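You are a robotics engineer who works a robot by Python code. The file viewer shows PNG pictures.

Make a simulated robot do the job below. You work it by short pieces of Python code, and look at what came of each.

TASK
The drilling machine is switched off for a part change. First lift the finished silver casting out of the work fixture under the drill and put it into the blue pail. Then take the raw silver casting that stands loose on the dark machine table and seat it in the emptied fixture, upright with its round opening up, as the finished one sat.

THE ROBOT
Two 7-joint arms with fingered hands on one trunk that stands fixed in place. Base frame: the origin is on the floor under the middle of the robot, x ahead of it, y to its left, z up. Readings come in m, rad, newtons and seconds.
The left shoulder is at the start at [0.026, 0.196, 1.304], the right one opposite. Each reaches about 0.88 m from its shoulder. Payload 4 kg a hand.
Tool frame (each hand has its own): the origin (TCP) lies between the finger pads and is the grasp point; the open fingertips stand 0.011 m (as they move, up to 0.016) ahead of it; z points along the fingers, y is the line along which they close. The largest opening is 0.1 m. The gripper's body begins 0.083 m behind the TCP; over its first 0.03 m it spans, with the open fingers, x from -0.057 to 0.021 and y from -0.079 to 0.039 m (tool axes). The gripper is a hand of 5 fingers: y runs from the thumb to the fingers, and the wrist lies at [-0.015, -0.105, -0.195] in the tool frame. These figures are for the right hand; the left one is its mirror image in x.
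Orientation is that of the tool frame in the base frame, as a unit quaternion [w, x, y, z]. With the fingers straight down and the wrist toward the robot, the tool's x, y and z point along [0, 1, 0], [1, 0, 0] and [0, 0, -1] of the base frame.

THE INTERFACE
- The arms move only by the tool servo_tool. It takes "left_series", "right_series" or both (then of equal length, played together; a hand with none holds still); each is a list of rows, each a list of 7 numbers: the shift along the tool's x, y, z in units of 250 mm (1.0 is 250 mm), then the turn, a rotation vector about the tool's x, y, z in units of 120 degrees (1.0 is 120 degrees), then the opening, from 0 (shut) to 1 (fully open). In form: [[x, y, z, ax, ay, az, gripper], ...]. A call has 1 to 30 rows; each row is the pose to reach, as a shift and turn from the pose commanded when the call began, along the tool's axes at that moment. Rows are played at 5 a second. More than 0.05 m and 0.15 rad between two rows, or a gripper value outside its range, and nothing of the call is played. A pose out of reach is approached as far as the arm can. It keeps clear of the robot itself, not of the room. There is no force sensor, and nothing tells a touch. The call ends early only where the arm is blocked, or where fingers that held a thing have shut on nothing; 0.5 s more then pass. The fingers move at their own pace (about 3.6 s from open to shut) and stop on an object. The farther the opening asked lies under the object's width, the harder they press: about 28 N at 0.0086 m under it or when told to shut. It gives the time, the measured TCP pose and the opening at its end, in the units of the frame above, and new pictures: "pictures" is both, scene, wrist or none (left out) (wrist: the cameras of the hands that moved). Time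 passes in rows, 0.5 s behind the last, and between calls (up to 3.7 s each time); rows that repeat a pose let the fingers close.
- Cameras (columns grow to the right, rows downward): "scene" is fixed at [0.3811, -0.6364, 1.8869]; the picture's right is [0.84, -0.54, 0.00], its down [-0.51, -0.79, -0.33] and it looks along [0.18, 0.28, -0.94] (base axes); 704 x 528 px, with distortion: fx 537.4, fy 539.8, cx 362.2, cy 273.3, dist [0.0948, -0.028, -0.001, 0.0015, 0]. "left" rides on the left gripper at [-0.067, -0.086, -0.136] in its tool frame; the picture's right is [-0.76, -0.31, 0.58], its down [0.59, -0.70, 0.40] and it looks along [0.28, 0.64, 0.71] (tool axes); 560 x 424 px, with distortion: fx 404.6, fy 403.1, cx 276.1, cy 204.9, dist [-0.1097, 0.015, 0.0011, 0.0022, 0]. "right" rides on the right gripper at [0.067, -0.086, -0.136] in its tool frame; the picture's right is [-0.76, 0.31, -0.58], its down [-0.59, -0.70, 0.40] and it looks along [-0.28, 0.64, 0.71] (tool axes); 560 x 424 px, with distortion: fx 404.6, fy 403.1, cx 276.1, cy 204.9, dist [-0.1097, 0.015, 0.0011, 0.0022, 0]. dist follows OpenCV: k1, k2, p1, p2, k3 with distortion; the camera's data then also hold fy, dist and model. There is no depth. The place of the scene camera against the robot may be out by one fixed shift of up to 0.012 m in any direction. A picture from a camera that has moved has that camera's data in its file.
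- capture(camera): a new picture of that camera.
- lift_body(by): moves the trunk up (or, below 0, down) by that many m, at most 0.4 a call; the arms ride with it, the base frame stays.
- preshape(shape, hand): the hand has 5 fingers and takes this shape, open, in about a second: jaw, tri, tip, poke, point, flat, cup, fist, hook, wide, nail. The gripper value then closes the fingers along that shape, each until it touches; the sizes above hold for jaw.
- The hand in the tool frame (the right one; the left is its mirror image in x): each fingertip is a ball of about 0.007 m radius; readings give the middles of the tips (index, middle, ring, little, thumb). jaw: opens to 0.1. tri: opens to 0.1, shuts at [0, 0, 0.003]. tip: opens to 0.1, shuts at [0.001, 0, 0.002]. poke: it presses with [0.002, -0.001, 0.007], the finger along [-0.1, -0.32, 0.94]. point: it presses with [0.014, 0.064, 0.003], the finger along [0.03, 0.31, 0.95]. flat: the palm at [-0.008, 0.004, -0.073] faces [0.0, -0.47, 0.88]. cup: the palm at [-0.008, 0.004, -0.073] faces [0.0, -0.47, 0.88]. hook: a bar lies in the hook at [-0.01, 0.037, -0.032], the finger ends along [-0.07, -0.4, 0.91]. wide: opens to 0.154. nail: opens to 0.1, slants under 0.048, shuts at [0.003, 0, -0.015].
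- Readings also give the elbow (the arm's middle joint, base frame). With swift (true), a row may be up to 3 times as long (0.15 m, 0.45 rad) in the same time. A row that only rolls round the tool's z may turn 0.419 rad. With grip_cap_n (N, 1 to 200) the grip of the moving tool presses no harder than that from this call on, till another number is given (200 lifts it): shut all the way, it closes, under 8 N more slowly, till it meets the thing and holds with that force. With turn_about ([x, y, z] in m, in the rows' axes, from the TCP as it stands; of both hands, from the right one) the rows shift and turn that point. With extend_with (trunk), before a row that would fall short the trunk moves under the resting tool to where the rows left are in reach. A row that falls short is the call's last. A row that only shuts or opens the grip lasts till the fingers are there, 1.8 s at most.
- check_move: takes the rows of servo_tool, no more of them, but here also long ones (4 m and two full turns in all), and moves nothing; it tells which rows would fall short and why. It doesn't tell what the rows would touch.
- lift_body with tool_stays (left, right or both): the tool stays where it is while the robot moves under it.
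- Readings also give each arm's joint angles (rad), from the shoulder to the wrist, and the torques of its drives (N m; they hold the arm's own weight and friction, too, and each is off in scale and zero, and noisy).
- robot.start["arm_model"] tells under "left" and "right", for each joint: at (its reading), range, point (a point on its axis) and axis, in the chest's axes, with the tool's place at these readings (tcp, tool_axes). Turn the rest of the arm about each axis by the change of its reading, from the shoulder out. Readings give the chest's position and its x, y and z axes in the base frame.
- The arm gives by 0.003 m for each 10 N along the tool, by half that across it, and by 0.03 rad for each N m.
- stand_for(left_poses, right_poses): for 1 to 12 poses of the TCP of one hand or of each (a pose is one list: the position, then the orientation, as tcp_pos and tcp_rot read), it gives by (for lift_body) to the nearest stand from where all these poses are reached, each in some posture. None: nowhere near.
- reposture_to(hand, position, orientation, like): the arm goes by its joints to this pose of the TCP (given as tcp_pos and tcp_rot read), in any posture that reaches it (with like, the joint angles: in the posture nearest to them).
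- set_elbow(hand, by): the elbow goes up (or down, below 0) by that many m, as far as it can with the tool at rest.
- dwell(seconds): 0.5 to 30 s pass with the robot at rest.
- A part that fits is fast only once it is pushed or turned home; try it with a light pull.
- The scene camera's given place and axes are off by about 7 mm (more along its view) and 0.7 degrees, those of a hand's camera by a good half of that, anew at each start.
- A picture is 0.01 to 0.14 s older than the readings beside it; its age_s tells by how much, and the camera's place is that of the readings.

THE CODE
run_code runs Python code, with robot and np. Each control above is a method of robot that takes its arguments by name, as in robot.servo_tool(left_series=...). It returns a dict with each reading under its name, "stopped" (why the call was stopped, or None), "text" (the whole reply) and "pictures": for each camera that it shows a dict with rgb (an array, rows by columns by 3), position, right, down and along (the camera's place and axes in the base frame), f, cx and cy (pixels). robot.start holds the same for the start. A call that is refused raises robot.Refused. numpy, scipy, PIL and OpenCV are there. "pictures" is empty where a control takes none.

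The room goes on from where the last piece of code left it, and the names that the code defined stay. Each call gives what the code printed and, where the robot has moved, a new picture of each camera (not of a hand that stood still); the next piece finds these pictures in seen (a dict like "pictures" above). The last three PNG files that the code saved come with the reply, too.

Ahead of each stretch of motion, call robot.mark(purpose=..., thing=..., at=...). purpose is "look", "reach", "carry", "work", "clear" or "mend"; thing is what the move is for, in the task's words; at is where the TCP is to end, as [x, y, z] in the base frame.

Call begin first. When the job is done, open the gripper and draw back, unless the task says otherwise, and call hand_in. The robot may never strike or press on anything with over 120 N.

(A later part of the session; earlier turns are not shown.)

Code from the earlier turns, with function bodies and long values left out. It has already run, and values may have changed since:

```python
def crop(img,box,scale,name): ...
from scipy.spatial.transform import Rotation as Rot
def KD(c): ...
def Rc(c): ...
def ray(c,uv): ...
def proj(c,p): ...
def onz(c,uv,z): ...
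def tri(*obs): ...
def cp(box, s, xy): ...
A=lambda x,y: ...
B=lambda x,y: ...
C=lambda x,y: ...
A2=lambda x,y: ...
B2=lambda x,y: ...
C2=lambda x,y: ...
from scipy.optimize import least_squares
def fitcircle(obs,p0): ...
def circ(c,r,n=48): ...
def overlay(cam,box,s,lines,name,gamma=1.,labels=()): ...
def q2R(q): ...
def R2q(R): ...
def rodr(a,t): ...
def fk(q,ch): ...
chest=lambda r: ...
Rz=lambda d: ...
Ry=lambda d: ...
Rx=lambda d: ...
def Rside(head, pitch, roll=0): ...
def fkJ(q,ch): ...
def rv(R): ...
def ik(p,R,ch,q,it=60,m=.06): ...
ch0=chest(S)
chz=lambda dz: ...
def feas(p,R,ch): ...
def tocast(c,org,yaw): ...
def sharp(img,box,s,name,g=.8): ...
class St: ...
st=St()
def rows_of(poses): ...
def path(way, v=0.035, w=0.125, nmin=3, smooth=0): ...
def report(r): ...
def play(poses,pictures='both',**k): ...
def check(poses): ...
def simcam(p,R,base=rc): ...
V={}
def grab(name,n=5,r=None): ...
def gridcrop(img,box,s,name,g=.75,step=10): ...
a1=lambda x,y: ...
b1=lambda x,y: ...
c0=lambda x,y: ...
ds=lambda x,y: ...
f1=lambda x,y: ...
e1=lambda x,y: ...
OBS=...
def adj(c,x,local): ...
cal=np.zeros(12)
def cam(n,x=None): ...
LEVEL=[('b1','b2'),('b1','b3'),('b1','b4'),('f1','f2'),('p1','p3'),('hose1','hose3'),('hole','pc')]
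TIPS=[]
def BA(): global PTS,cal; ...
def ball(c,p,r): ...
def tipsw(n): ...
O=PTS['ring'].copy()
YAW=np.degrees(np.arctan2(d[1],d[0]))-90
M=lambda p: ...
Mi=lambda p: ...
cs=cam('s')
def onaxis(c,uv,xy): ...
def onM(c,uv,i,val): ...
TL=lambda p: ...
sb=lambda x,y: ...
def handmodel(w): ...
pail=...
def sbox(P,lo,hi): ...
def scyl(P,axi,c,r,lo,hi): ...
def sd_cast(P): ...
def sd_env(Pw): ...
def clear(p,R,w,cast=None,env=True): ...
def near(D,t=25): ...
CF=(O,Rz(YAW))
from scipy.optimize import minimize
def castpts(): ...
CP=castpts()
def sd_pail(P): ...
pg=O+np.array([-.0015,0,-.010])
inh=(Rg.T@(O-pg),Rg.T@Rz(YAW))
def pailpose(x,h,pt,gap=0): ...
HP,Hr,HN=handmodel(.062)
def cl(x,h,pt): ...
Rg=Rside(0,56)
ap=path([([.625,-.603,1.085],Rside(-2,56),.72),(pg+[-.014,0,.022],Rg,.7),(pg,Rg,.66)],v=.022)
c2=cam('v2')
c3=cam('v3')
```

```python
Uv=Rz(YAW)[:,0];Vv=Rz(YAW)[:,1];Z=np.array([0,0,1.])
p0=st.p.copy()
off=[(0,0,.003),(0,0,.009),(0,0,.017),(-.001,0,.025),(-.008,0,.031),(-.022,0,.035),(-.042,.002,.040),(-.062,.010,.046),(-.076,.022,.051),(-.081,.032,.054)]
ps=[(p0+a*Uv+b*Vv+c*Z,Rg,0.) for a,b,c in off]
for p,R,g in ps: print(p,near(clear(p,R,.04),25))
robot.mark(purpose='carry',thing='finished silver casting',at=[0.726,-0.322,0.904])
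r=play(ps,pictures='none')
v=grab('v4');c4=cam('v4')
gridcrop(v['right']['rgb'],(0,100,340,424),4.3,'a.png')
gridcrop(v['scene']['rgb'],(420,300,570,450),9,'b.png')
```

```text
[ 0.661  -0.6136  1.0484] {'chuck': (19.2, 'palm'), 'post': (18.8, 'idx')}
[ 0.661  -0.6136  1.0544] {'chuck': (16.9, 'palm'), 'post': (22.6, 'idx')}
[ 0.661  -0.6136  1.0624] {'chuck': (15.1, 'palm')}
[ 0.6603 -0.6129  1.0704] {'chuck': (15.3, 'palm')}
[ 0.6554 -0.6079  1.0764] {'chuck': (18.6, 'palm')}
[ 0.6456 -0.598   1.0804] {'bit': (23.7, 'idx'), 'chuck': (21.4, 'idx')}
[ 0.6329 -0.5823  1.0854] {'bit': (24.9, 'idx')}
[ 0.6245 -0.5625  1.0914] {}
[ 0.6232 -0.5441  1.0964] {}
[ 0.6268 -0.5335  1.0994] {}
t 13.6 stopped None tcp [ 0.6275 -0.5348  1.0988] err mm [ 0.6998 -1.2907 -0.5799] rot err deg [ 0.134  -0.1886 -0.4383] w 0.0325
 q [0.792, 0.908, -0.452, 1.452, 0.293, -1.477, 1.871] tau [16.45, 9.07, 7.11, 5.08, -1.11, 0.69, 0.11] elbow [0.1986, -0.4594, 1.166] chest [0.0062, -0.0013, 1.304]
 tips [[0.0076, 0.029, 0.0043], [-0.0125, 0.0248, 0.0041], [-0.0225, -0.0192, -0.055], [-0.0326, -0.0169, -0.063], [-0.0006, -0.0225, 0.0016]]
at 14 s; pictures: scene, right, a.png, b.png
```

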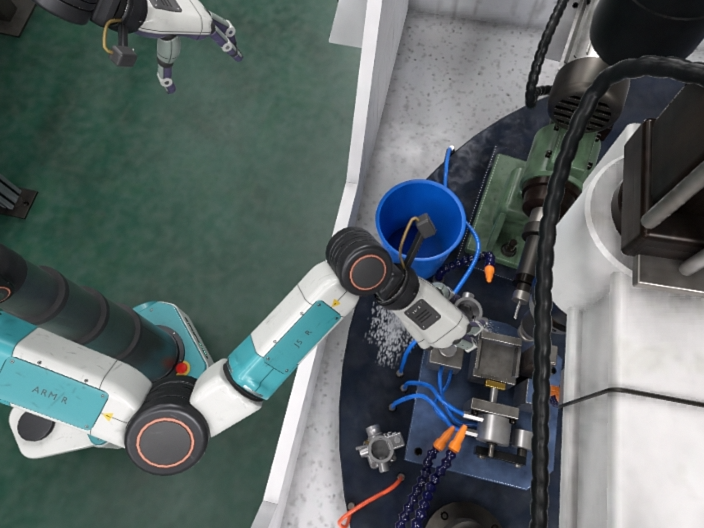

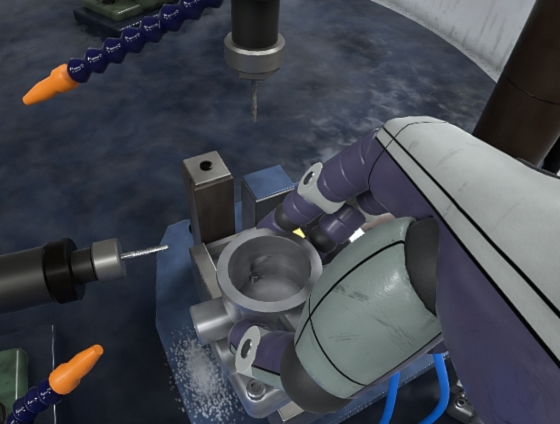

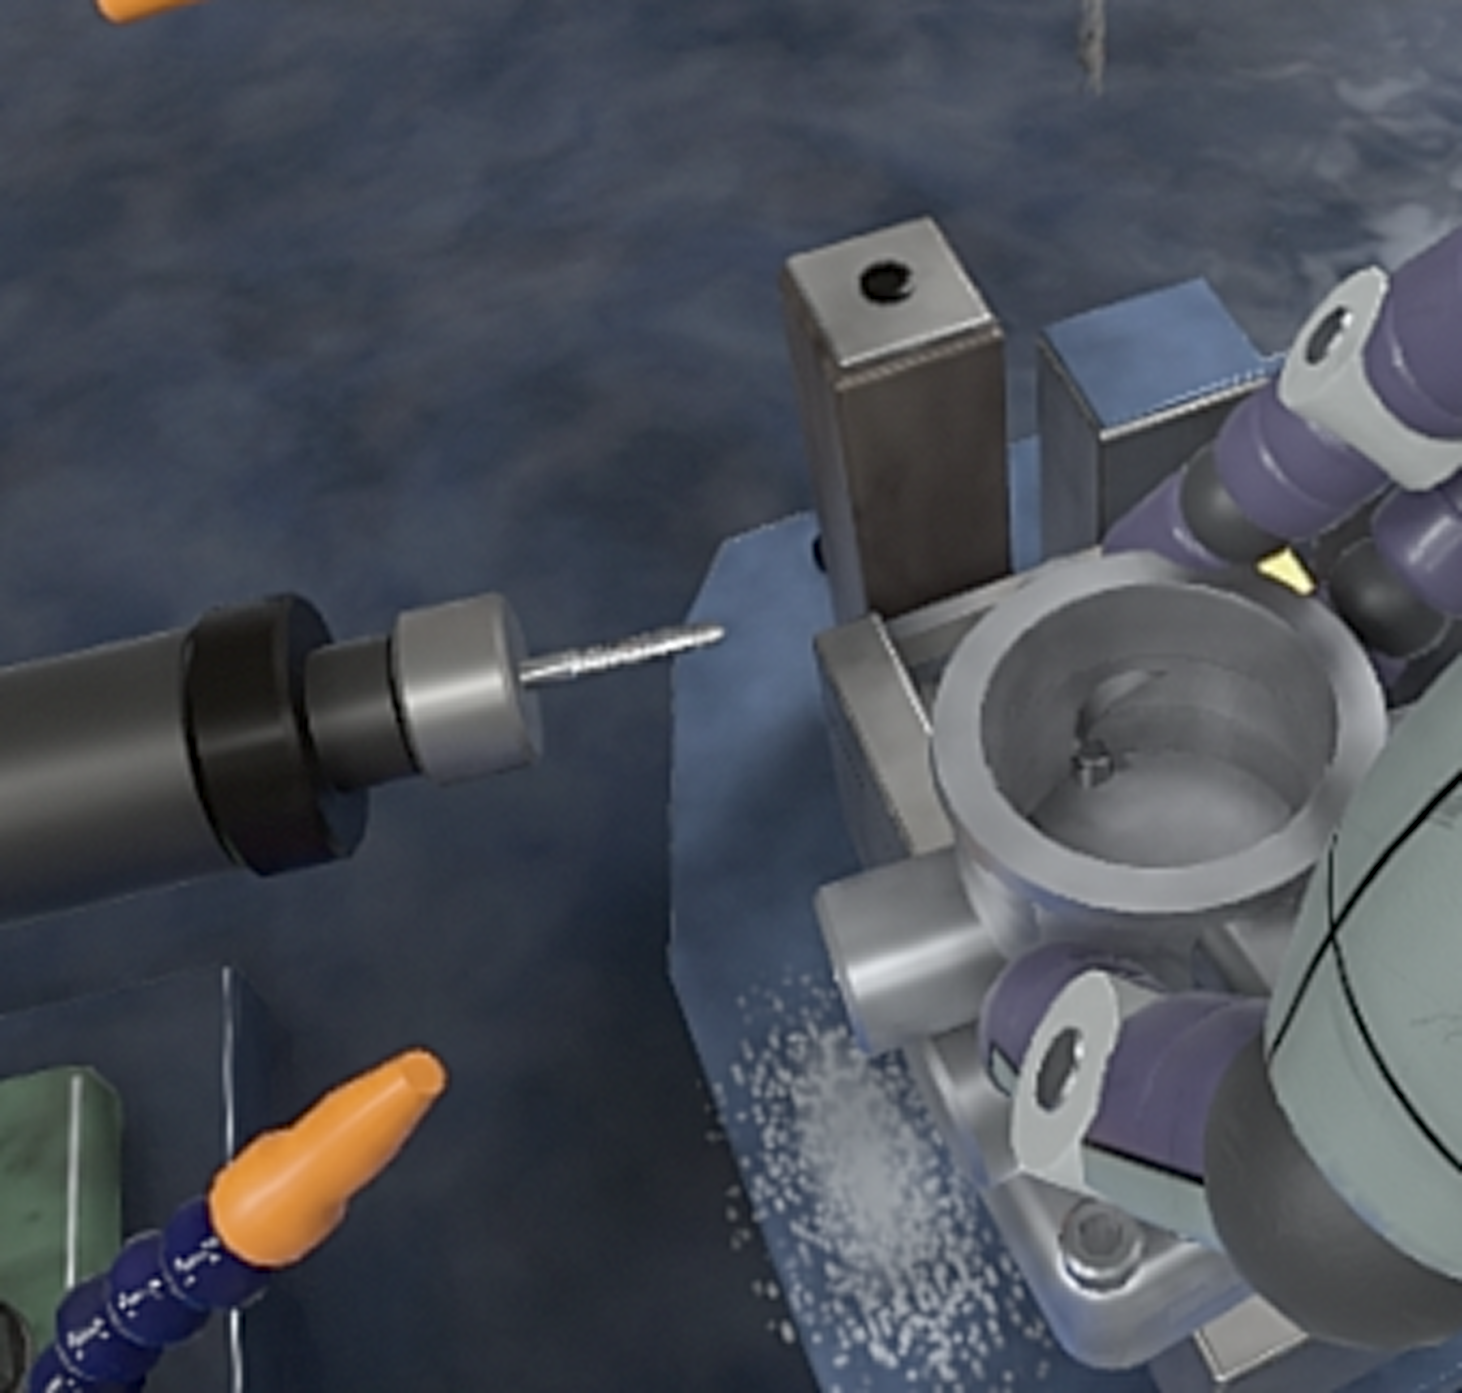

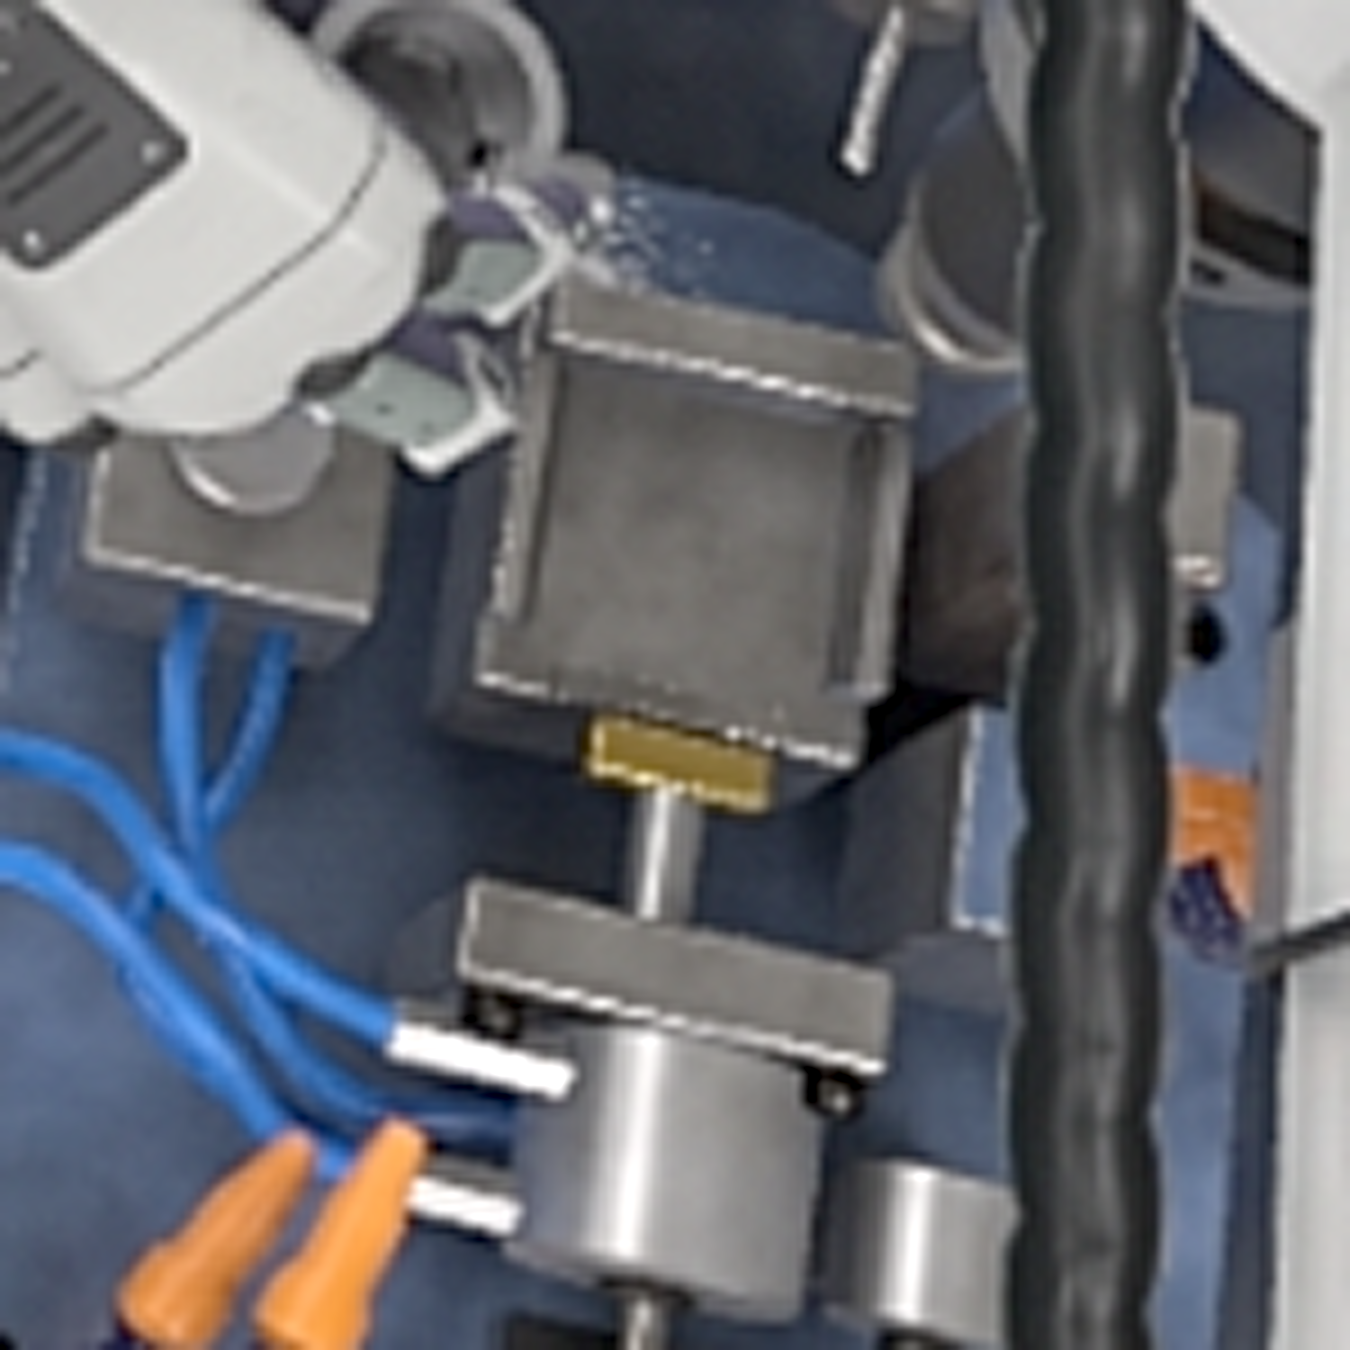

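```python
b2=lambda x,y:cp((100,100),5,(x,y)); a4=lambda x,y:cp((0,100),4.3,(x,y)); a3=lambda x,y:cp((150,150),4.5,(x,y))
OBS['hdrill'].update(v2=b2(188,1181),v4=a4(724,632))
OBS['vdrill']={'v1':f1(379,519),'v2':b2(880,266),'v4':a4(1091,91)}
OBS['post1']={'v1':a1(146,291),'v2':b2(411,666),'v3':a3(145,393),'v4':a4(842,365)}
OBS['post2']={'v1':a1(358,197),'v2':b2(660,576),'v3':a3(368,316),'v4':a4(991,317)}
OBS['post3']={'v1':a1(249,57),'v2':b2(556,394),'v3':a3(277,150),'v4':a4(928,218)}
OBS['w2']={'v1':a1(186,669),'v2':b2(374,1084),'v4':a4(815,637),'s':ds(920,348)}
OBS['w3']={'v4':a4(875,615),'s':ds(911,413)}
OBS['w4']={'v1':a1(524,983),'s':ds(555,339)}
OBS['noz'].update(v4=a4(424,1071))
OBS['f2'].update(v4=a4(1222,1378))
OBS['pl2']={'v1':a1(55,548),'v2':b2(264,829),'v4':a4(724,541)}
BA()
cs=cam('s');c1=cam('v1')
d=PTS['f2']-PTS['f1']; print(np.degrees(np.arctan2(d[1],d[0]))-90)
for k in ['ring','vdrill','w1','w2','w3','w4','f1','f2','post1','post2','hdrill']: print(k,M(PTS[k]))
print('far nozzle',M(tri((cam('v4'),(75,70)),(cam('v2'),(-3,66)))[0]))
gridcrop(V['v1']['right']['rgb'],(75,180,190,315),10,'a.png')
gridcrop(V['v4']['right']['rgb'],(180,215,340,424),6.5,'b.png')
```

```text
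cal [-6.906  -0.1468  7.9293  3.6484 -0.2305  4.4744  2.3739 -2.2011 -2.2216  1.9672 -3.561   3.7579] 
sd [3.2103 3.1958 2.824  3.2005 3.8582 3.8704 0.8696 0.9089 1.4748 1.9924 1.467  2.8665 0.9002 0.7135 2.9725] rms 15.855195696557368
hole [ 0.6397 -0.4966  0.9077] {'s': 0.4, 'v0': 0.3, 'v1': 0.2}
disc [ 0.6024 -0.5537  0.9758] {'s': 0.3, 'v0': 0.8, 'v1': 0.1}
b1 [ 0.6046 -0.5147  0.9673] {'s': 0.3, 'v0': 0.2, 'v1': 0.3}
b2 [ 0.5631 -0.5555  0.9673] {'s': 0.2, 'v0': 0.6, 'v1': 0.2}
b3 [ 0.6011 -0.5947  0.9672] {'s': 0.3, 'v0': 0.5, 'v1': 0.3}
b4 [ 0.6427 -0.5526  0.9672] {'s': 0.1, 'v0': 0.1, 'v1': 0.0}
f1 [ 0.6123 -0.6143  0.9635] {'s': 0.2, 'v0': 0.4, 'v1': 0.2}
f2 [ 0.6638 -0.5615  0.9637] {'v0': 0.6, 'v1': 2.0, 'v4': 105.4}
w1 [ 0.6668 -0.5634  0.983 ] {'v0': 0.0, 'v1': 0.1, 's': 0.4}
lugd [ 0.6356 -0.5934  1.0543] {'s': 0.0, 'v0': 0.2, 'v1': 0.1}
lug1 [ 0.6224 -0.5951  1.0497] {'s': 0.5, 'v0': 0.5, 'v1': 0.2}
lug2 [ 0.6373 -0.5804  1.0496] {'s': 0.2, 'v0': 0.2, 'v1': 0.1}
ring [ 0.6618 -0.6138  1.0556] {'s': 0.2, 'v1': 0.1}
p1 [ 0.5827 -0.6436  0.992 ] {'s': 0.4, 'v1': 0.2}
p2 [ 0.5712 -0.655   0.9914] {'s': 0.2, 'v1': 0.1}
p3 [ 0.6342 -0.6967  0.9921] {'s': 0.5, 'v1': 0.3}
hdrill [ 0.7089 -0.5796  1.0288] {'s': 0.1, 'v1': 0.5, 'v2': 0.2, 'v4': 0.6}
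y1 [ 0.6149 -0.6395  0.9836] {'s': 0.1, 'v1': 0.1, 'v0': 0.2}
y2 [ 0.6217 -0.633   0.9834] {'s': 0.1, 'v1': 0.1, 'v0': 0.1}
noz [ 0.7168 -0.5042  1.0226] {'s': 0.8, 'v0': 1.5, 'v1': 0.2, 'v4': 0.6}
hose1 [ 0.5308 -0.5293  0.8213] {'s': 0.2, 'v0': 0.2}
hose3 [ 0.4811 -0.5742  0.8212] {'s': 0.3, 'v0': 0.2}
pc [ 0.638  -0.4702  0.9076] {'s': 0.3, 'v0': 0.3}
kink [ 0.6501 -0.1941  0.9598] {'s': 0.1, 'v0': 0.0}
gb [ 0.9808 -0.2551  0.8543] {'s': 0.4, 'v0': 0.4}
vdrill [ 0.6599 -0.6111  1.1234] {'v1': 0.5, 'v2': 0.2, 'v4': 1.1}
post1 [ 0.7116 -0.6308  1.0385] {'v1': 0.9, 'v2': 1.7, 'v3': 2.2, 'v4': 0.4}
post2 [ 0.694  -0.6541  1.0331] {'v1': 1.0, 'v2': 0.7, 'v3': 3.1, 'v4': 1.7}
post3 [ 0.7126 -0.6702  1.0391] {'v1': 0.5, 'v2': 0.6, 'v3': 2.1, 'v4': 0.4}
w2 [ 0.7136 -0.6105  0.9843] {'v1': 0.5, 'v2': 0.1, 'v4': 0.3, 's': 0.6}
w3 [ 0.7052 -0.6192  0.9845] {'v4': 0.0, 's': 0.0}
w4 [ 0.6576 -0.5718  0.9838] {'v1': 0.2, 's': 0.4}
pl2 [ 0.7795 -0.6755  0.9076] {'v1': 0.2, 'v2': 0.3, 'v4': 0.4}
-44.264054579180424
ring [-0.0004 -0.0007  1.0556]
vdrill [-0.0036 -0.0001  1.1234]
w1 [-0.0327  0.0383  0.983 ]
w2 [0.0338 0.0384 0.9843]
w3 [0.034  0.0264 0.9845]
w4 [-0.0331  0.0259  0.9838]
f1 [-0.0348 -0.0363  0.9635]
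f2 [-0.0362  0.0375  0.9637]
post1 [0.0467 0.0227 1.0385]
post2 [ 0.0509 -0.0062  1.0331]
hdrill [0.0085 0.0568 1.0288]
far nozzle [0.122  0.0785 1.1063]
at 14 s; pictures: a.png, b.png
```

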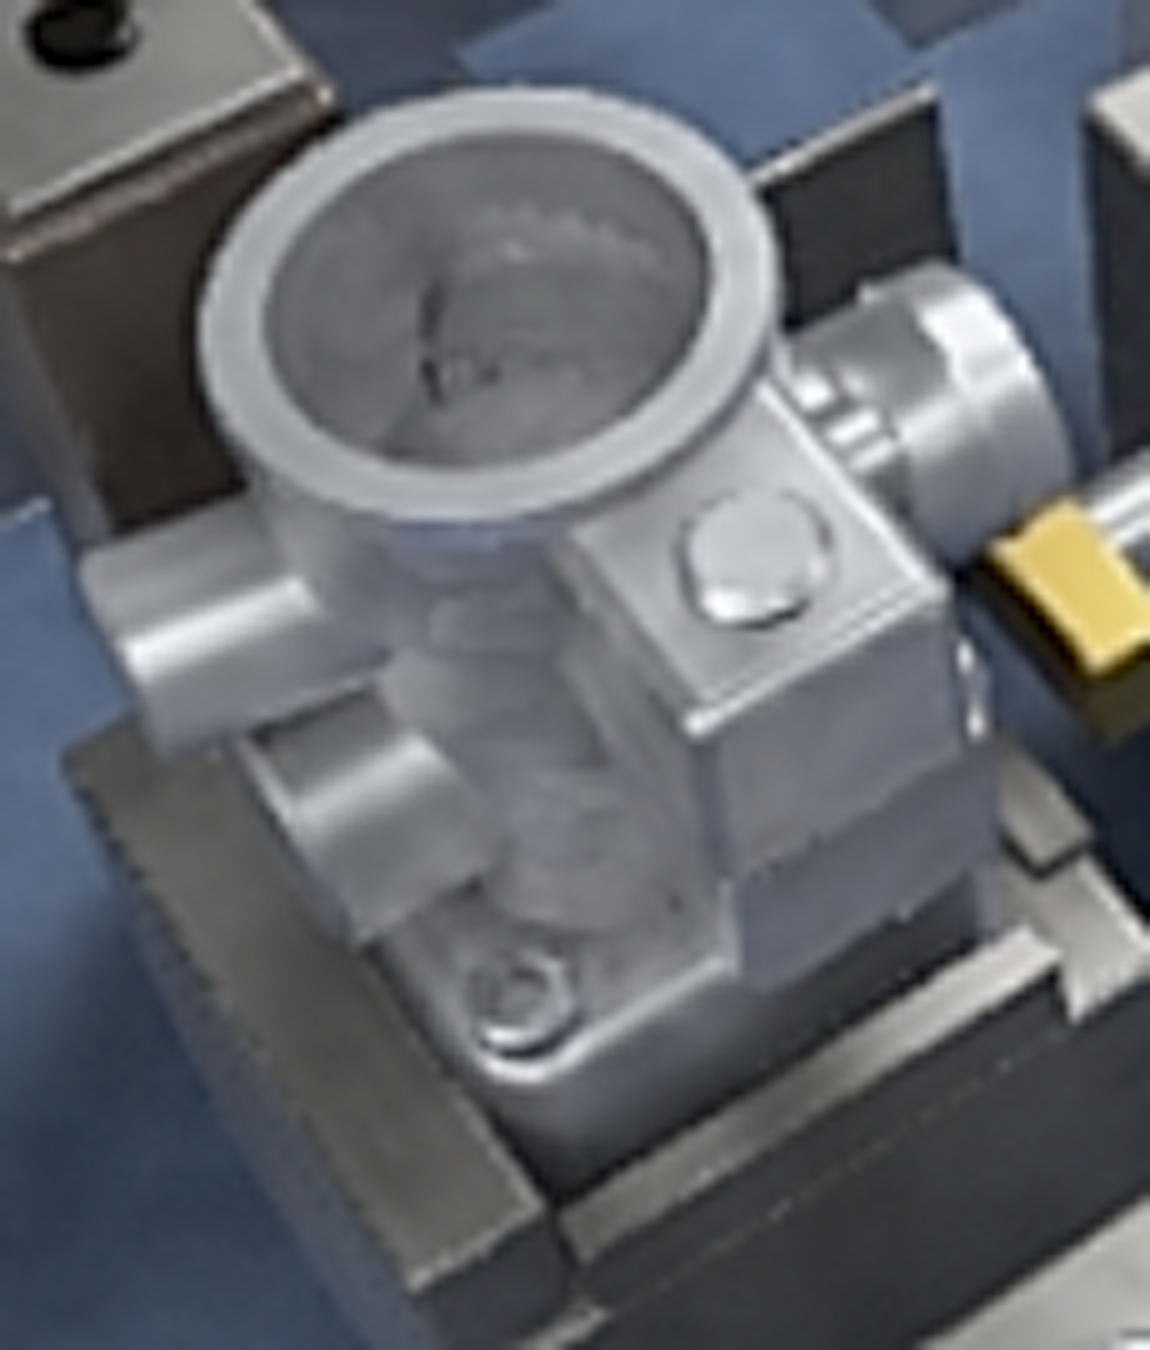

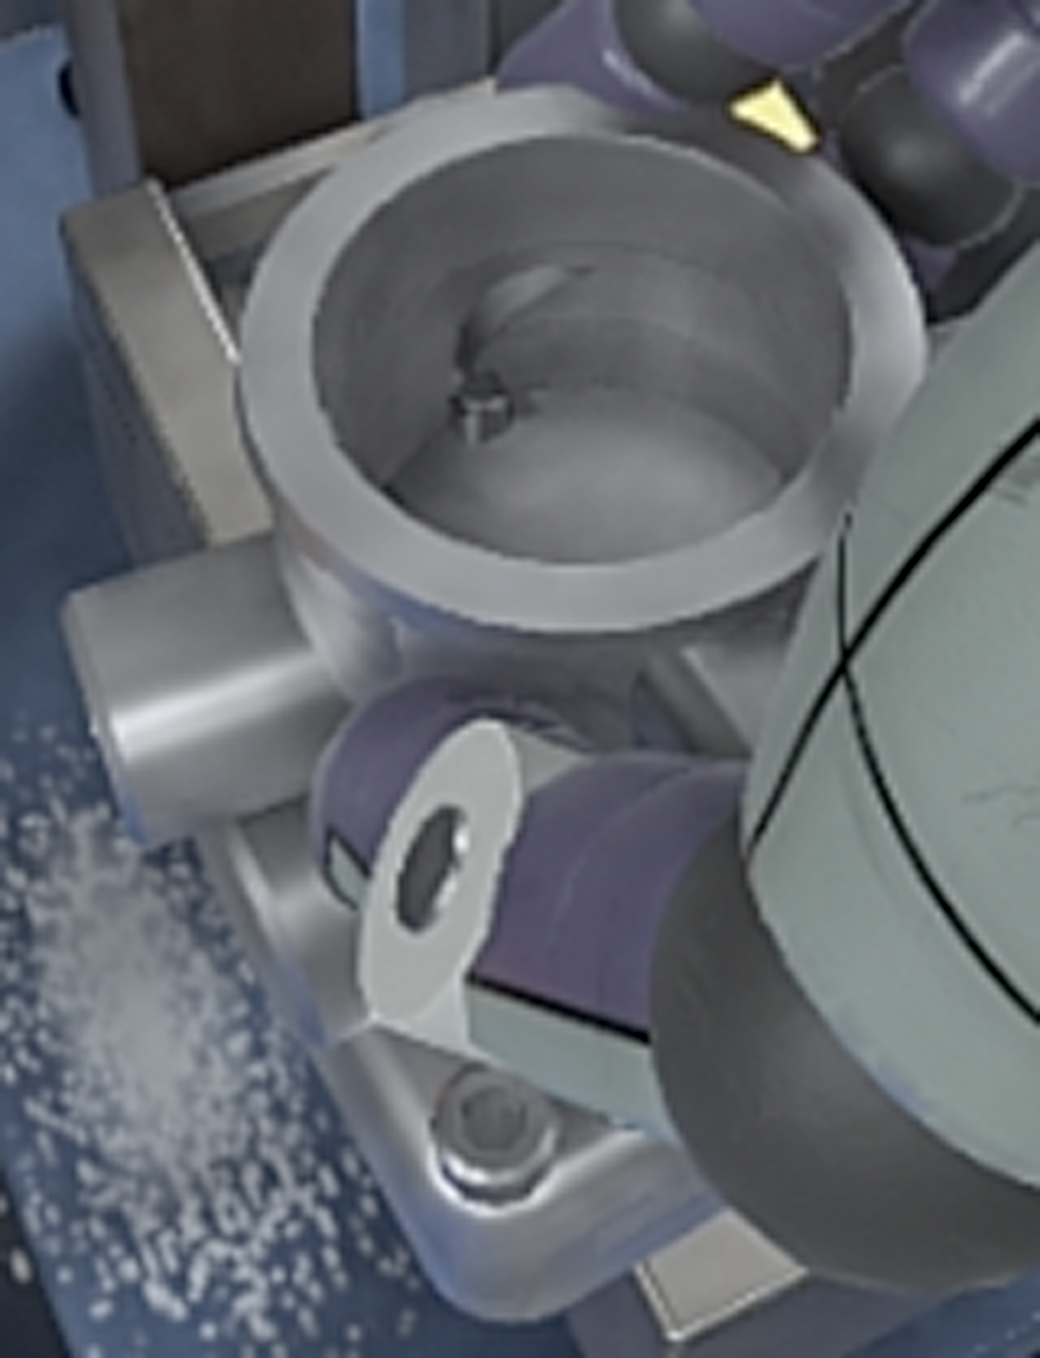

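```python
OBS['b4'].update(v4=OBS['f2'].pop('v4'))
DV={}
def cam(n,x=None,dv=None):
    x=cal if x is None else x; dv=DV if dv is None else dv
    if n=='s': return adj(V['v0']['scene'],x[:6],False)
    if n.startswith('s:'): return adj(V[n[2:]]['scene'],x[:6],False)
    return adj(V[n]['right'],x[6:12]+dv.get(n,0),True)
LEVEL+=[('post1','post2'),('post1','post3'),('w1','w2'),('w3','w4'),('w1','w4'),('pl2','pc')]
def BA(show=1.0):
    global cal,PTS,DV
    ks=list(OBS); p0=np.concatenate([tri(*[(cam(n),uv) for n,uv in OBS[k].items()])[0] for k in ks])
    names=sorted(set(n for k in ks for n in OBS[k])|set(t[0] for t in TIPS)); hv=[n for n in names if n!='s'];m=12+6*len(hv)
    def f(x):
        dv=dict(zip(hv,x[12:m].reshape(-1,6)))
        cs={n:cam(n,x,dv) for n in names};P=dict(zip(ks,x[m:].reshape(-1,3)));r=[]
        for n in names:
            kk=[k for k in ks if n in OBS[k]]
            if kk: r+=list(((proj(cs[n],[P[k] for k in kk])-[OBS[k][n] for k in kk])/.45).ravel())
        for n,p,uv,sg in TIPS: r+=list((proj(cs[n],p)[0]-uv)/sg)
        r+=[(P[a][2]-P[b][2])/.0005 for a,b in LEVEL]
        r+=list(x[:3]/.008)+list(x[3:6]/.009)+list(x[6:9]/.003)+list(x[9:12]/.005)
        r+=list((x[12:m].reshape(-1,6)/[.0004,.0004,.0004,.0015,.0015,.0015]).ravel())
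        return np.array(r)
    s=least_squares(f,np.r_[cal,np.zeros(m-12),p0],loss='soft_l1',x_scale=.001); cal=s.x[:12];PTS=dict(zip(ks,s.x[m:].reshape(-1,3)));DV=dict(zip(hv,s.x[12:m].reshape(-1,6)))
    print('cal',cal*1000,'rms',np.sqrt(np.mean(s.fun**2)))
    for n in hv: print(n,(DV[n]*1000).round(1))
    for k in ks:
        e={n:round(float(np.linalg.norm(proj(cam(n),PTS[k])[0]-uv)),1) for n,uv in OBS[k].items()}
        if max(e.values())>show: print(k,PTS[k],e)
BA()
cs=cam('s');c1=cam('v1');O=PTS['ring'].copy()
print(O,[np.degrees(np.arctan2(*(PTS[a]-PTS[b])[1::-1])) for a,b in[('f2','f1'),('w2','w1'),('w3','w4'),('p3','p1')]])
for k in ['ring','vdrill','w1','w2','w3','w4','f1','f2','post1','post2','hdrill','lug1','lug2','lugd','hose1']: print(k,M(PTS[k]))
g1=lambda x,y:cp((75,180),10,(x,y)); g4=lambda x,y:cp((180,215),6.5,(x,y))
print('screw',[onM(c1,g1(520,993),2,O[2]+z) for z in(-.064,-.067,-.07)])
def pdist(q,uv):
    a=q[:-1];b=q[1:];d=b-a;t=np.clip(((uv-a)*d).sum(1)/(d*d).sum(1),0,1);e=uv-(a+t[:,None]*d);i=np.argmin((e*e).sum(1))
    return np.linalg.norm(e[i])*np.sign(d[i,0]*e[i,1]-d[i,1]*e[i,0])
def fitpose(items,p,R,prior=(.01,.15)):
    def f(x):
        RR=Rot.from_rotvec(x[3:]).as_matrix()@R;r=[]
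        for c,mod,uvs in items:
            q=proj(c,np.atleast_2d(mod)@RR.T+p+x[:3])
            if len(q)==1: r+=list(q[0]-uvs)
            else: r+=[pdist(q,np.array(u)) for u in uvs]
        return np.r_[np.array(r)/.6,x[:3]/prior[0],x[3:]/prior[1]]
    s=least_squares(f,np.zeros(6),x_scale=.001,diff_step=None);print('res',(s.fun[:-6]*.6).round(1))
    return p+s.x[:3],Rot.from_rotvec(s.x[3:]).as_matrix()@R
RO=circ([0,0,0],.022,120);RI=circ([0,0,0],.017,120)
SCR=onM(c1,g1(520,993),2,O[2]-.067)-[0,0,O[2]]
c2=cam('v2');c4=cam('v4')
p,R=fitpose([(c2,RO,[b2(567,865),b2(840,639),b2(850,1099),b2(1000,687),b2(660,1030),b2(650,704)]),(c2,RI,[b2(627,860),b2(840,685),b2(850,1040),b2(700,995),b2(700,725)])],O,Rz(YAW),(.01,.001));print('v2 ring',p-O)
v=V['v4']
p,R=fitpose([(c4,RO,[g4(241,360),g4(590,631),g4(925,345),g4(400,590),g4(545,86),g4(330,178),g4(760,596)]),(c4,RI,[g4(312,340),g4(580,134),g4(850,350),g4(590,563),g4(420,518),g4(790,482)]),(c4,SCR,g4(492,1115))],O+v['tcp']-V['v2']['tcp'],Rz(YAW),(.01,np.array([.2,.2,.03])))
print(p-v['tcp'],np.degrees(rv(R@Rz(YAW).T)),R[:,2])
inh=(v['R'].T@(p-v['tcp']),v['R'].T@R)
def castlines(p,R):
    L=[RO,RI,circ(SCR,.0035)]
    for z in(-.0695,-.0925): L.append(np.array([[.025,.0245,z],[-.025,.0245,z],[-.025,-.0245,z],[.025,-.0245,z],[.025,.0245,z]]))
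    L.append(np.array([[-.02,.006,-.006],[-.041,.006,-.006],[-.041,-.015,-.006],[-.016,-.015,-.006]]))
    a=np.linspace(0,6.284,30)
    L.append(np.c_[.003+.009*np.cos(a),.036+0*a,-.026+.009*np.sin(a)]);L.append(np.c_[.013*np.cos(a),-.047+0*a,-.051+.013*np.sin(a)]);L.append(np.c_[.038+0*a,-.004+.007*np.cos(a),-.029+.007*np.sin(a)])
    return [(l@R.T+p,(255,0,0)) for l in L]
overlay(c4,(180,215,340,424),5,castlines(p,R),'a.png',.75)
overlay(c1,(75,180,190,315),8,castlines(O,Rz(YAW)),'b.png',.75)
overlay(cam('v0'),(265,210,355,295),11,castlines(O,Rz(YAW)),'c.png',.75)
```

```text
cal [-4.6379  1.8497  6.0706  0.6905 -0.5936  1.3788  1.2228 -2.3289 -0.744   1.8029 -2.3982 -1.2702] rms 10.728144427171062
v0 [ 0.1 -0.1  0.   0.3  1.1 -0.2]
v1 [-0.1 -0.2 -0.7  1.  -0.6  0.3]
v2 [-0.2  0.1 -0.1 -0.8 -1.1 -0.4]
v3 [ 0.7 -0.1  0.1  0.3  1.4 -0.2]
v4 [-0.2  0.3  1.3 -0.7 -0.8  0.4]
b4 [ 0.6419 -0.5522  0.9686] {'s': 0.6, 'v0': 0.3, 'v1': 1.0, 'v4': 77.0}
noz [ 0.7163 -0.5041  1.0233] {'s': 0.8, 'v0': 1.3, 'v1': 0.1, 'v4': 0.3}
[ 0.6623 -0.6134  1.0561] [np.float64(44.68013140228634), np.float64(-44.8436572138467), np.float64(-44.39921275939661), np.float64(-45.702866047786536)]
ring [0.     0.     1.0561]
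vdrill [-0.0006 -0.      1.1209]
w1 [-0.0324  0.0385  0.9839]
w2 [0.0343 0.039  0.9839]
w3 [0.0345 0.0271 0.9839]
w4 [-0.0324  0.0261  0.9839]
f1 [-0.0337 -0.036   0.9634]
f2 [-0.0337  0.0384  0.9634]
post1 [0.0505 0.0226 1.0341]
post2 [ 0.0507 -0.0049  1.0341]
hdrill [0.009  0.0573 1.0285]
lug1 [-0.0408 -0.0149  1.0504]
lug2 [-0.0409  0.0059  1.0502]
lugd [-0.0328 -0.0044  1.0549]
hose1 [-0.1513 -0.0349  0.8234]
screw [array([-0.0178,  0.0189,  0.9921]), array([-0.016 ,  0.0185,  0.9891]), array([-0.0142,  0.0181,  0.9861])]
res [ 0.3  0.   0.1  0.3 -1.4 -0.5  0.6 -0.2  0.3  0.5  0.2]
v2 ring [ 0.0003 -0.0013 -0.0006]
res [-0.6 -0.3 -0.8 -0.6  0.2 -0.2  0.6  0.7  0.6 -0.1  0.5 -0.1  0.3 -0.2 -0.2]
[ 0.0003 -0.004   0.0095] [4.3048 5.2359 1.4991] [ 0.0921 -0.0738  0.993 ]
at 14 s; pictures: a.png, b.png, c.png
```

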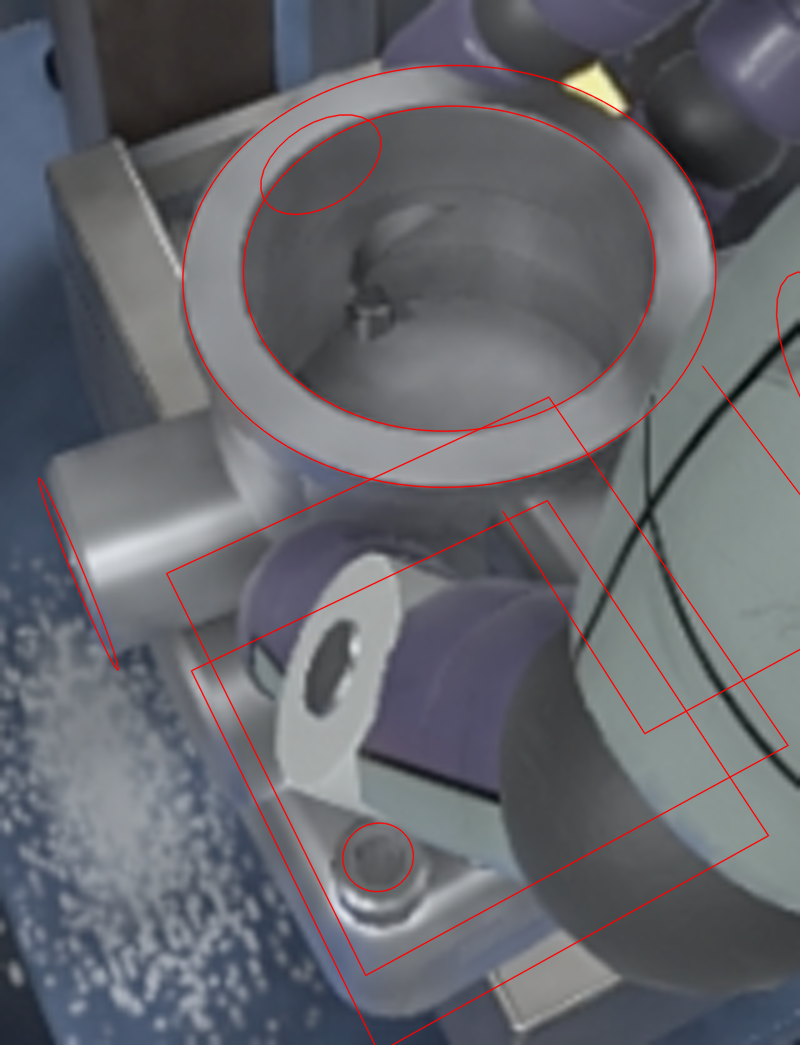

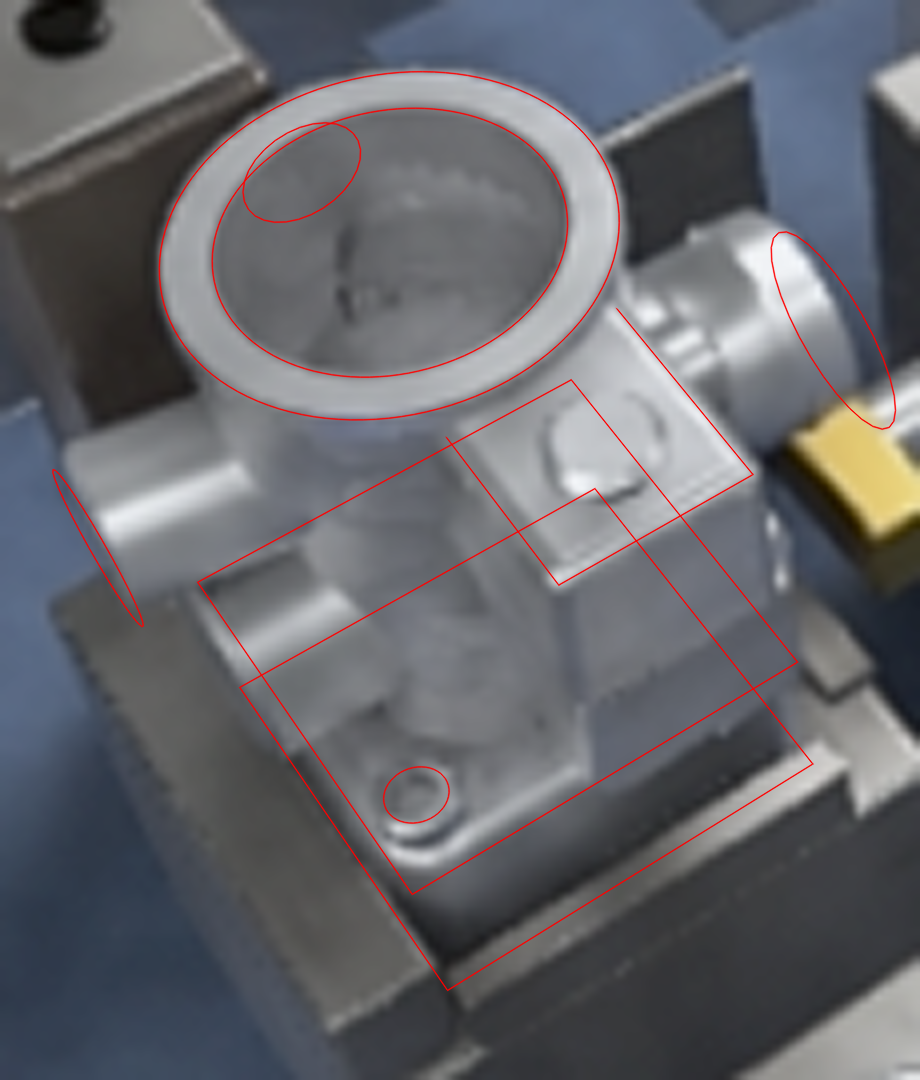

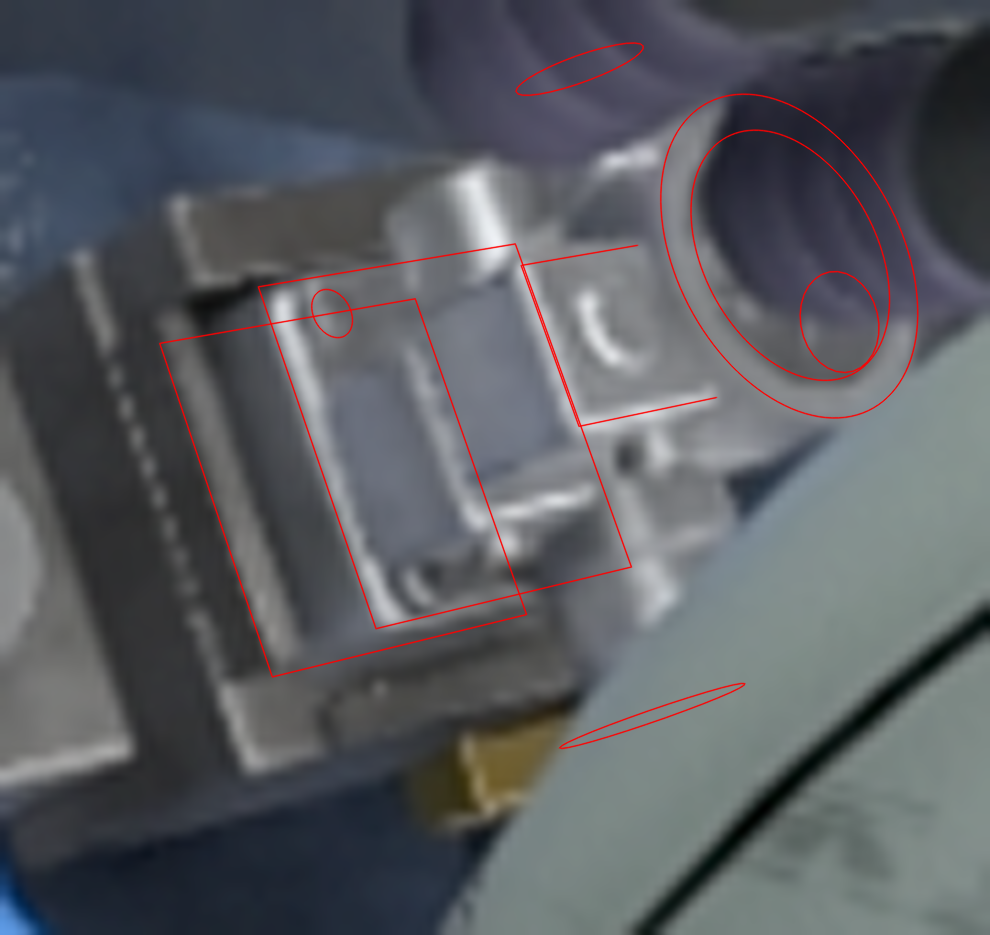

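```python
u=OBS['b4'].pop('v4');print(u,proj(cam('v4'),PTS['b1']))
OBS['b1']['v4']=u
r0=lambda x,y:cp((170,370),13,(x,y))
OBS['rawlug1']={'s':B(634,297),'v0':r0(818,172)}
OBS['rawbrass']={'s':B(326,377),'v0':r0(248,612)}
BA();cs=cam('s');c1=cam('v1');c0_=cam('v0');O=PTS['ring'].copy();print(O,PTS['rawlug1'],PTS['rawbrass'],PTS['hose1'])
pail,e=fitcircle([(cs,[A2(184,875),A2(360,716),A2(543,880),A2(370,1042),A2(235,765),A2(490,765)]),(c0_,[C2(266,270),C2(370,183),C2(558,345),C2(440,446),C2(500,236)])],[.7,-.33,.97,.08]);print(pail,e)
for pt in(66,68,70,72):
  for ro in (0,-.004):
    s=minimize(lambda x:-cl([*x,ro],25,pt),[.025,.005],method='Nelder-Mead');p,R,Q=pailpose([*s.x,ro],25,pt)
    print(pt,ro,s.x,round(-s.fun,4),p,np.degrees(np.arccos((R@inh[1])[2,2])).round(1))
# blue hose height
hs=[(404,358),(420,337),(440,313),(460,286),(476,256),(478,238)]
hr=np.array([C2(*u) for u in[(470,812),(520,760),(570,700),(598,630),(613,560),(620,480),(612,400),(590,355),(560,328)]])
for u in hs:
    zs=np.arange(.8,1.1,.002);d=[abs(pdist(hr,proj(c0_,onz(cs,u,z))[0])) for z in zs];print('hose',onz(cs,u,zs[np.argmin(d)]),min(d))
```

```text
(283.80232558139534, 420.08139534883725) [[283.7665 421.7837]]
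cal [-4.9186  1.4664  6.718   0.8452 -0.5977  0.6082  1.1859 -2.3286 -1.3328  1.8611 -2.3351 -1.3344] rms 0.5726380611760716
v0 [ 0.1 -0.1  0.   0.4  1.  -0.3]
v1 [-0.1 -0.2 -0.5  1.2 -0.8 -0. ]
v2 [-0.1  0.1 -0.1 -0.7 -1.2 -0.3]
v3 [ 0.7 -0.1  0.1  0.3  1.3 -0.2]
v4 [-0.2  0.4  0.5 -1.  -0.4  0.7]
noz [ 0.7168 -0.5038  1.0229] {'s': 0.9, 'v0': 1.5, 'v1': 0.3, 'v4': 0.7}
[ 0.6626 -0.6135  1.0559] [ 0.4617 -0.6242  0.897 ] [ 0.404  -0.6024  0.8512] [ 0.5312 -0.5305  0.8225]
[ 0.7022 -0.3307  0.9767  0.0841] 0.0021325549001501853
66 0 [0.0284 0.0043] 0.0018 [ 0.7306 -0.3264  0.9033] 16.0
66 -0.004 [0.0303 0.0038] -0.0012 [ 0.7325 -0.3268  0.9033] 15.5
68 0 [0.0293 0.0149] 0.0055 [ 0.7314 -0.3158  0.9036] 18.0
68 -0.004 [0.0294 0.0076] 0.0019 [ 0.7315 -0.323   0.9036] 17.5
70 0 [0.027  0.0145] 0.0082 [ 0.7291 -0.3162  0.9038] 19.9
70 -0.004 [0.0261 0.0051] 0.0042 [ 0.7283 -0.3255  0.9038] 19.5
72 0 [0.0238 0.0114] 0.0107 [ 0.7259 -0.3192  0.9039] 21.9
72 -0.004 [0.0243 0.005 ] 0.0062 [ 0.7264 -0.3257  0.9039] 21.5
hose [ 0.5423 -0.5198  0.896 ] 0.06685930543877035
hose [ 0.5763 -0.512   0.96  ] 0.15311980943305953
hose [ 0.627 -0.498  0.976] 0.04222222207795526
hose [ 0.6853 -0.4772  0.978 ] 0.0040555333277146385
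hose [ 0.7467 -0.4451  0.97  ] 0.15631477391377038
hose [ 0.7772 -0.4152  0.956 ] 0.14451622786298093
at 14 s; pictures: none, as the robot has not moved
```

```python
Rp=Rside(25,70);pp=np.array([.7285,-.3175,.9035])
ps=path([([.64,-.43,1.11],Rside(10,60),0),([.695,-.345,1.105],Rside(22,64),0),([.716,-.327,1.07],Rside(25,66),0),([.721,-.324,.99],Rside(25,68),0)],v=.032)
for p,R,g in ps:
    Q=(CP@inh[1].T+inh[0])@R.T+p;r=np.linalg.norm(Q[:,:2]-pail[:2],axis=1)
    print(p,'low',Q[:,2].min().round(3),'pail',sd_pail(Q).min().round(3),'noz',np.linalg.norm(Q-PTS['noz'],axis=1).min().round(3))
check(ps+[(pp,Rp,0)])
```

```text
[ 0.627  -0.5229  1.1011] low 1.015 pail 0.039 noz 0.066
[ 0.6282 -0.5022  1.1042] low 1.018 pail 0.042 noz 0.065
[ 0.6318 -0.4721  1.1078] low 1.021 pail 0.045 noz 0.073
[ 0.6371 -0.4434  1.1098] low 1.022 pail 0.046 noz 0.081
[ 0.6447 -0.4156  1.1099] low 1.022 pail 0.046 noz 0.087
[ 0.6606 -0.3872  1.1091] low 1.021 pail 0.049 noz 0.099
[ 0.6801 -0.3617  1.1073] low 1.019 pail 0.048 noz 0.114
[ 0.6973 -0.3427  1.104 ] low 1.015 pail 0.052 noz 0.121
[ 0.7134 -0.3289  1.0796] low 0.99 pail 0.046 noz 0.124
[ 0.7181 -0.3257  1.052 ] low 0.963 pail 0.037 noz 0.124
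[ 0.7203 -0.3244  1.0225] low 0.933 pail 0.026 noz 0.13
[ 0.7209 -0.324   1.0012] low 0.912 pail 0.022 noz 0.136
[ 0.721 -0.324  0.99 ] low 0.9 pail 0.02 noz 0.14
14 every row is in reach
right fingertips at the last pose, as now bent (base frame): [[0.749, -0.34, 0.903], [0.731, -0.344, 0.896], [0.684, -0.316, 0.948], [0.675, -0.323, 0.952], [0.719, -0.296, 0.902]]
at 14 s; pictures: scene
```

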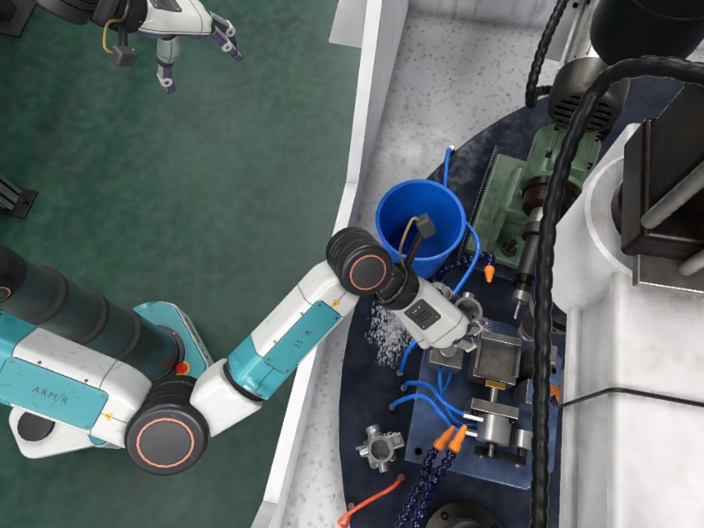

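```python
r=play(ps,pictures='none')
v=grab('v5');c5=cam('v5')
L=[(circ(pail[:3],pail[3]),(255,255,0)),(circ(pail[:3],.077),(255,255,0)),(circ([*pail[:2],.814],.061),(0,255,0))]+castlines(v['tcp']+v['R']@inh[0],v['R']@inh[1])
overlay(c5,(0,0,560,424),2.5,L,'a.png',.75)
overlay(cam('s:v5'),(320,120,520,320),6,L[:2],'b.png',.75)
```

```text
t 16.7 stopped None tcp [ 0.7235 -0.3224  0.9899] err mm [ 2.5  1.6 -0.1] rot err deg [ 0.2645 -0.2621 -0.0186] w 0.0335
 q [0.967, 0.508, -0.745, 1.115, 0.25, -1.304, 1.639] tau [21.83, 4.42, 5.66, 6.04, -1.0, 0.52, 0.1] elbow [0.2918, -0.3463, 1.1438] chest [0.0063, -0.0011, 1.3036]
 tips [[0.0091, 0.0271, 0.0045], [-0.0045, 0.0251, 0.004], [-0.0225, -0.0192, -0.055], [-0.0326, -0.0169, -0.063], [0.0016, -0.0246, 0.0021]]
at 17 s; pictures: scene, right, a.png, b.png
```

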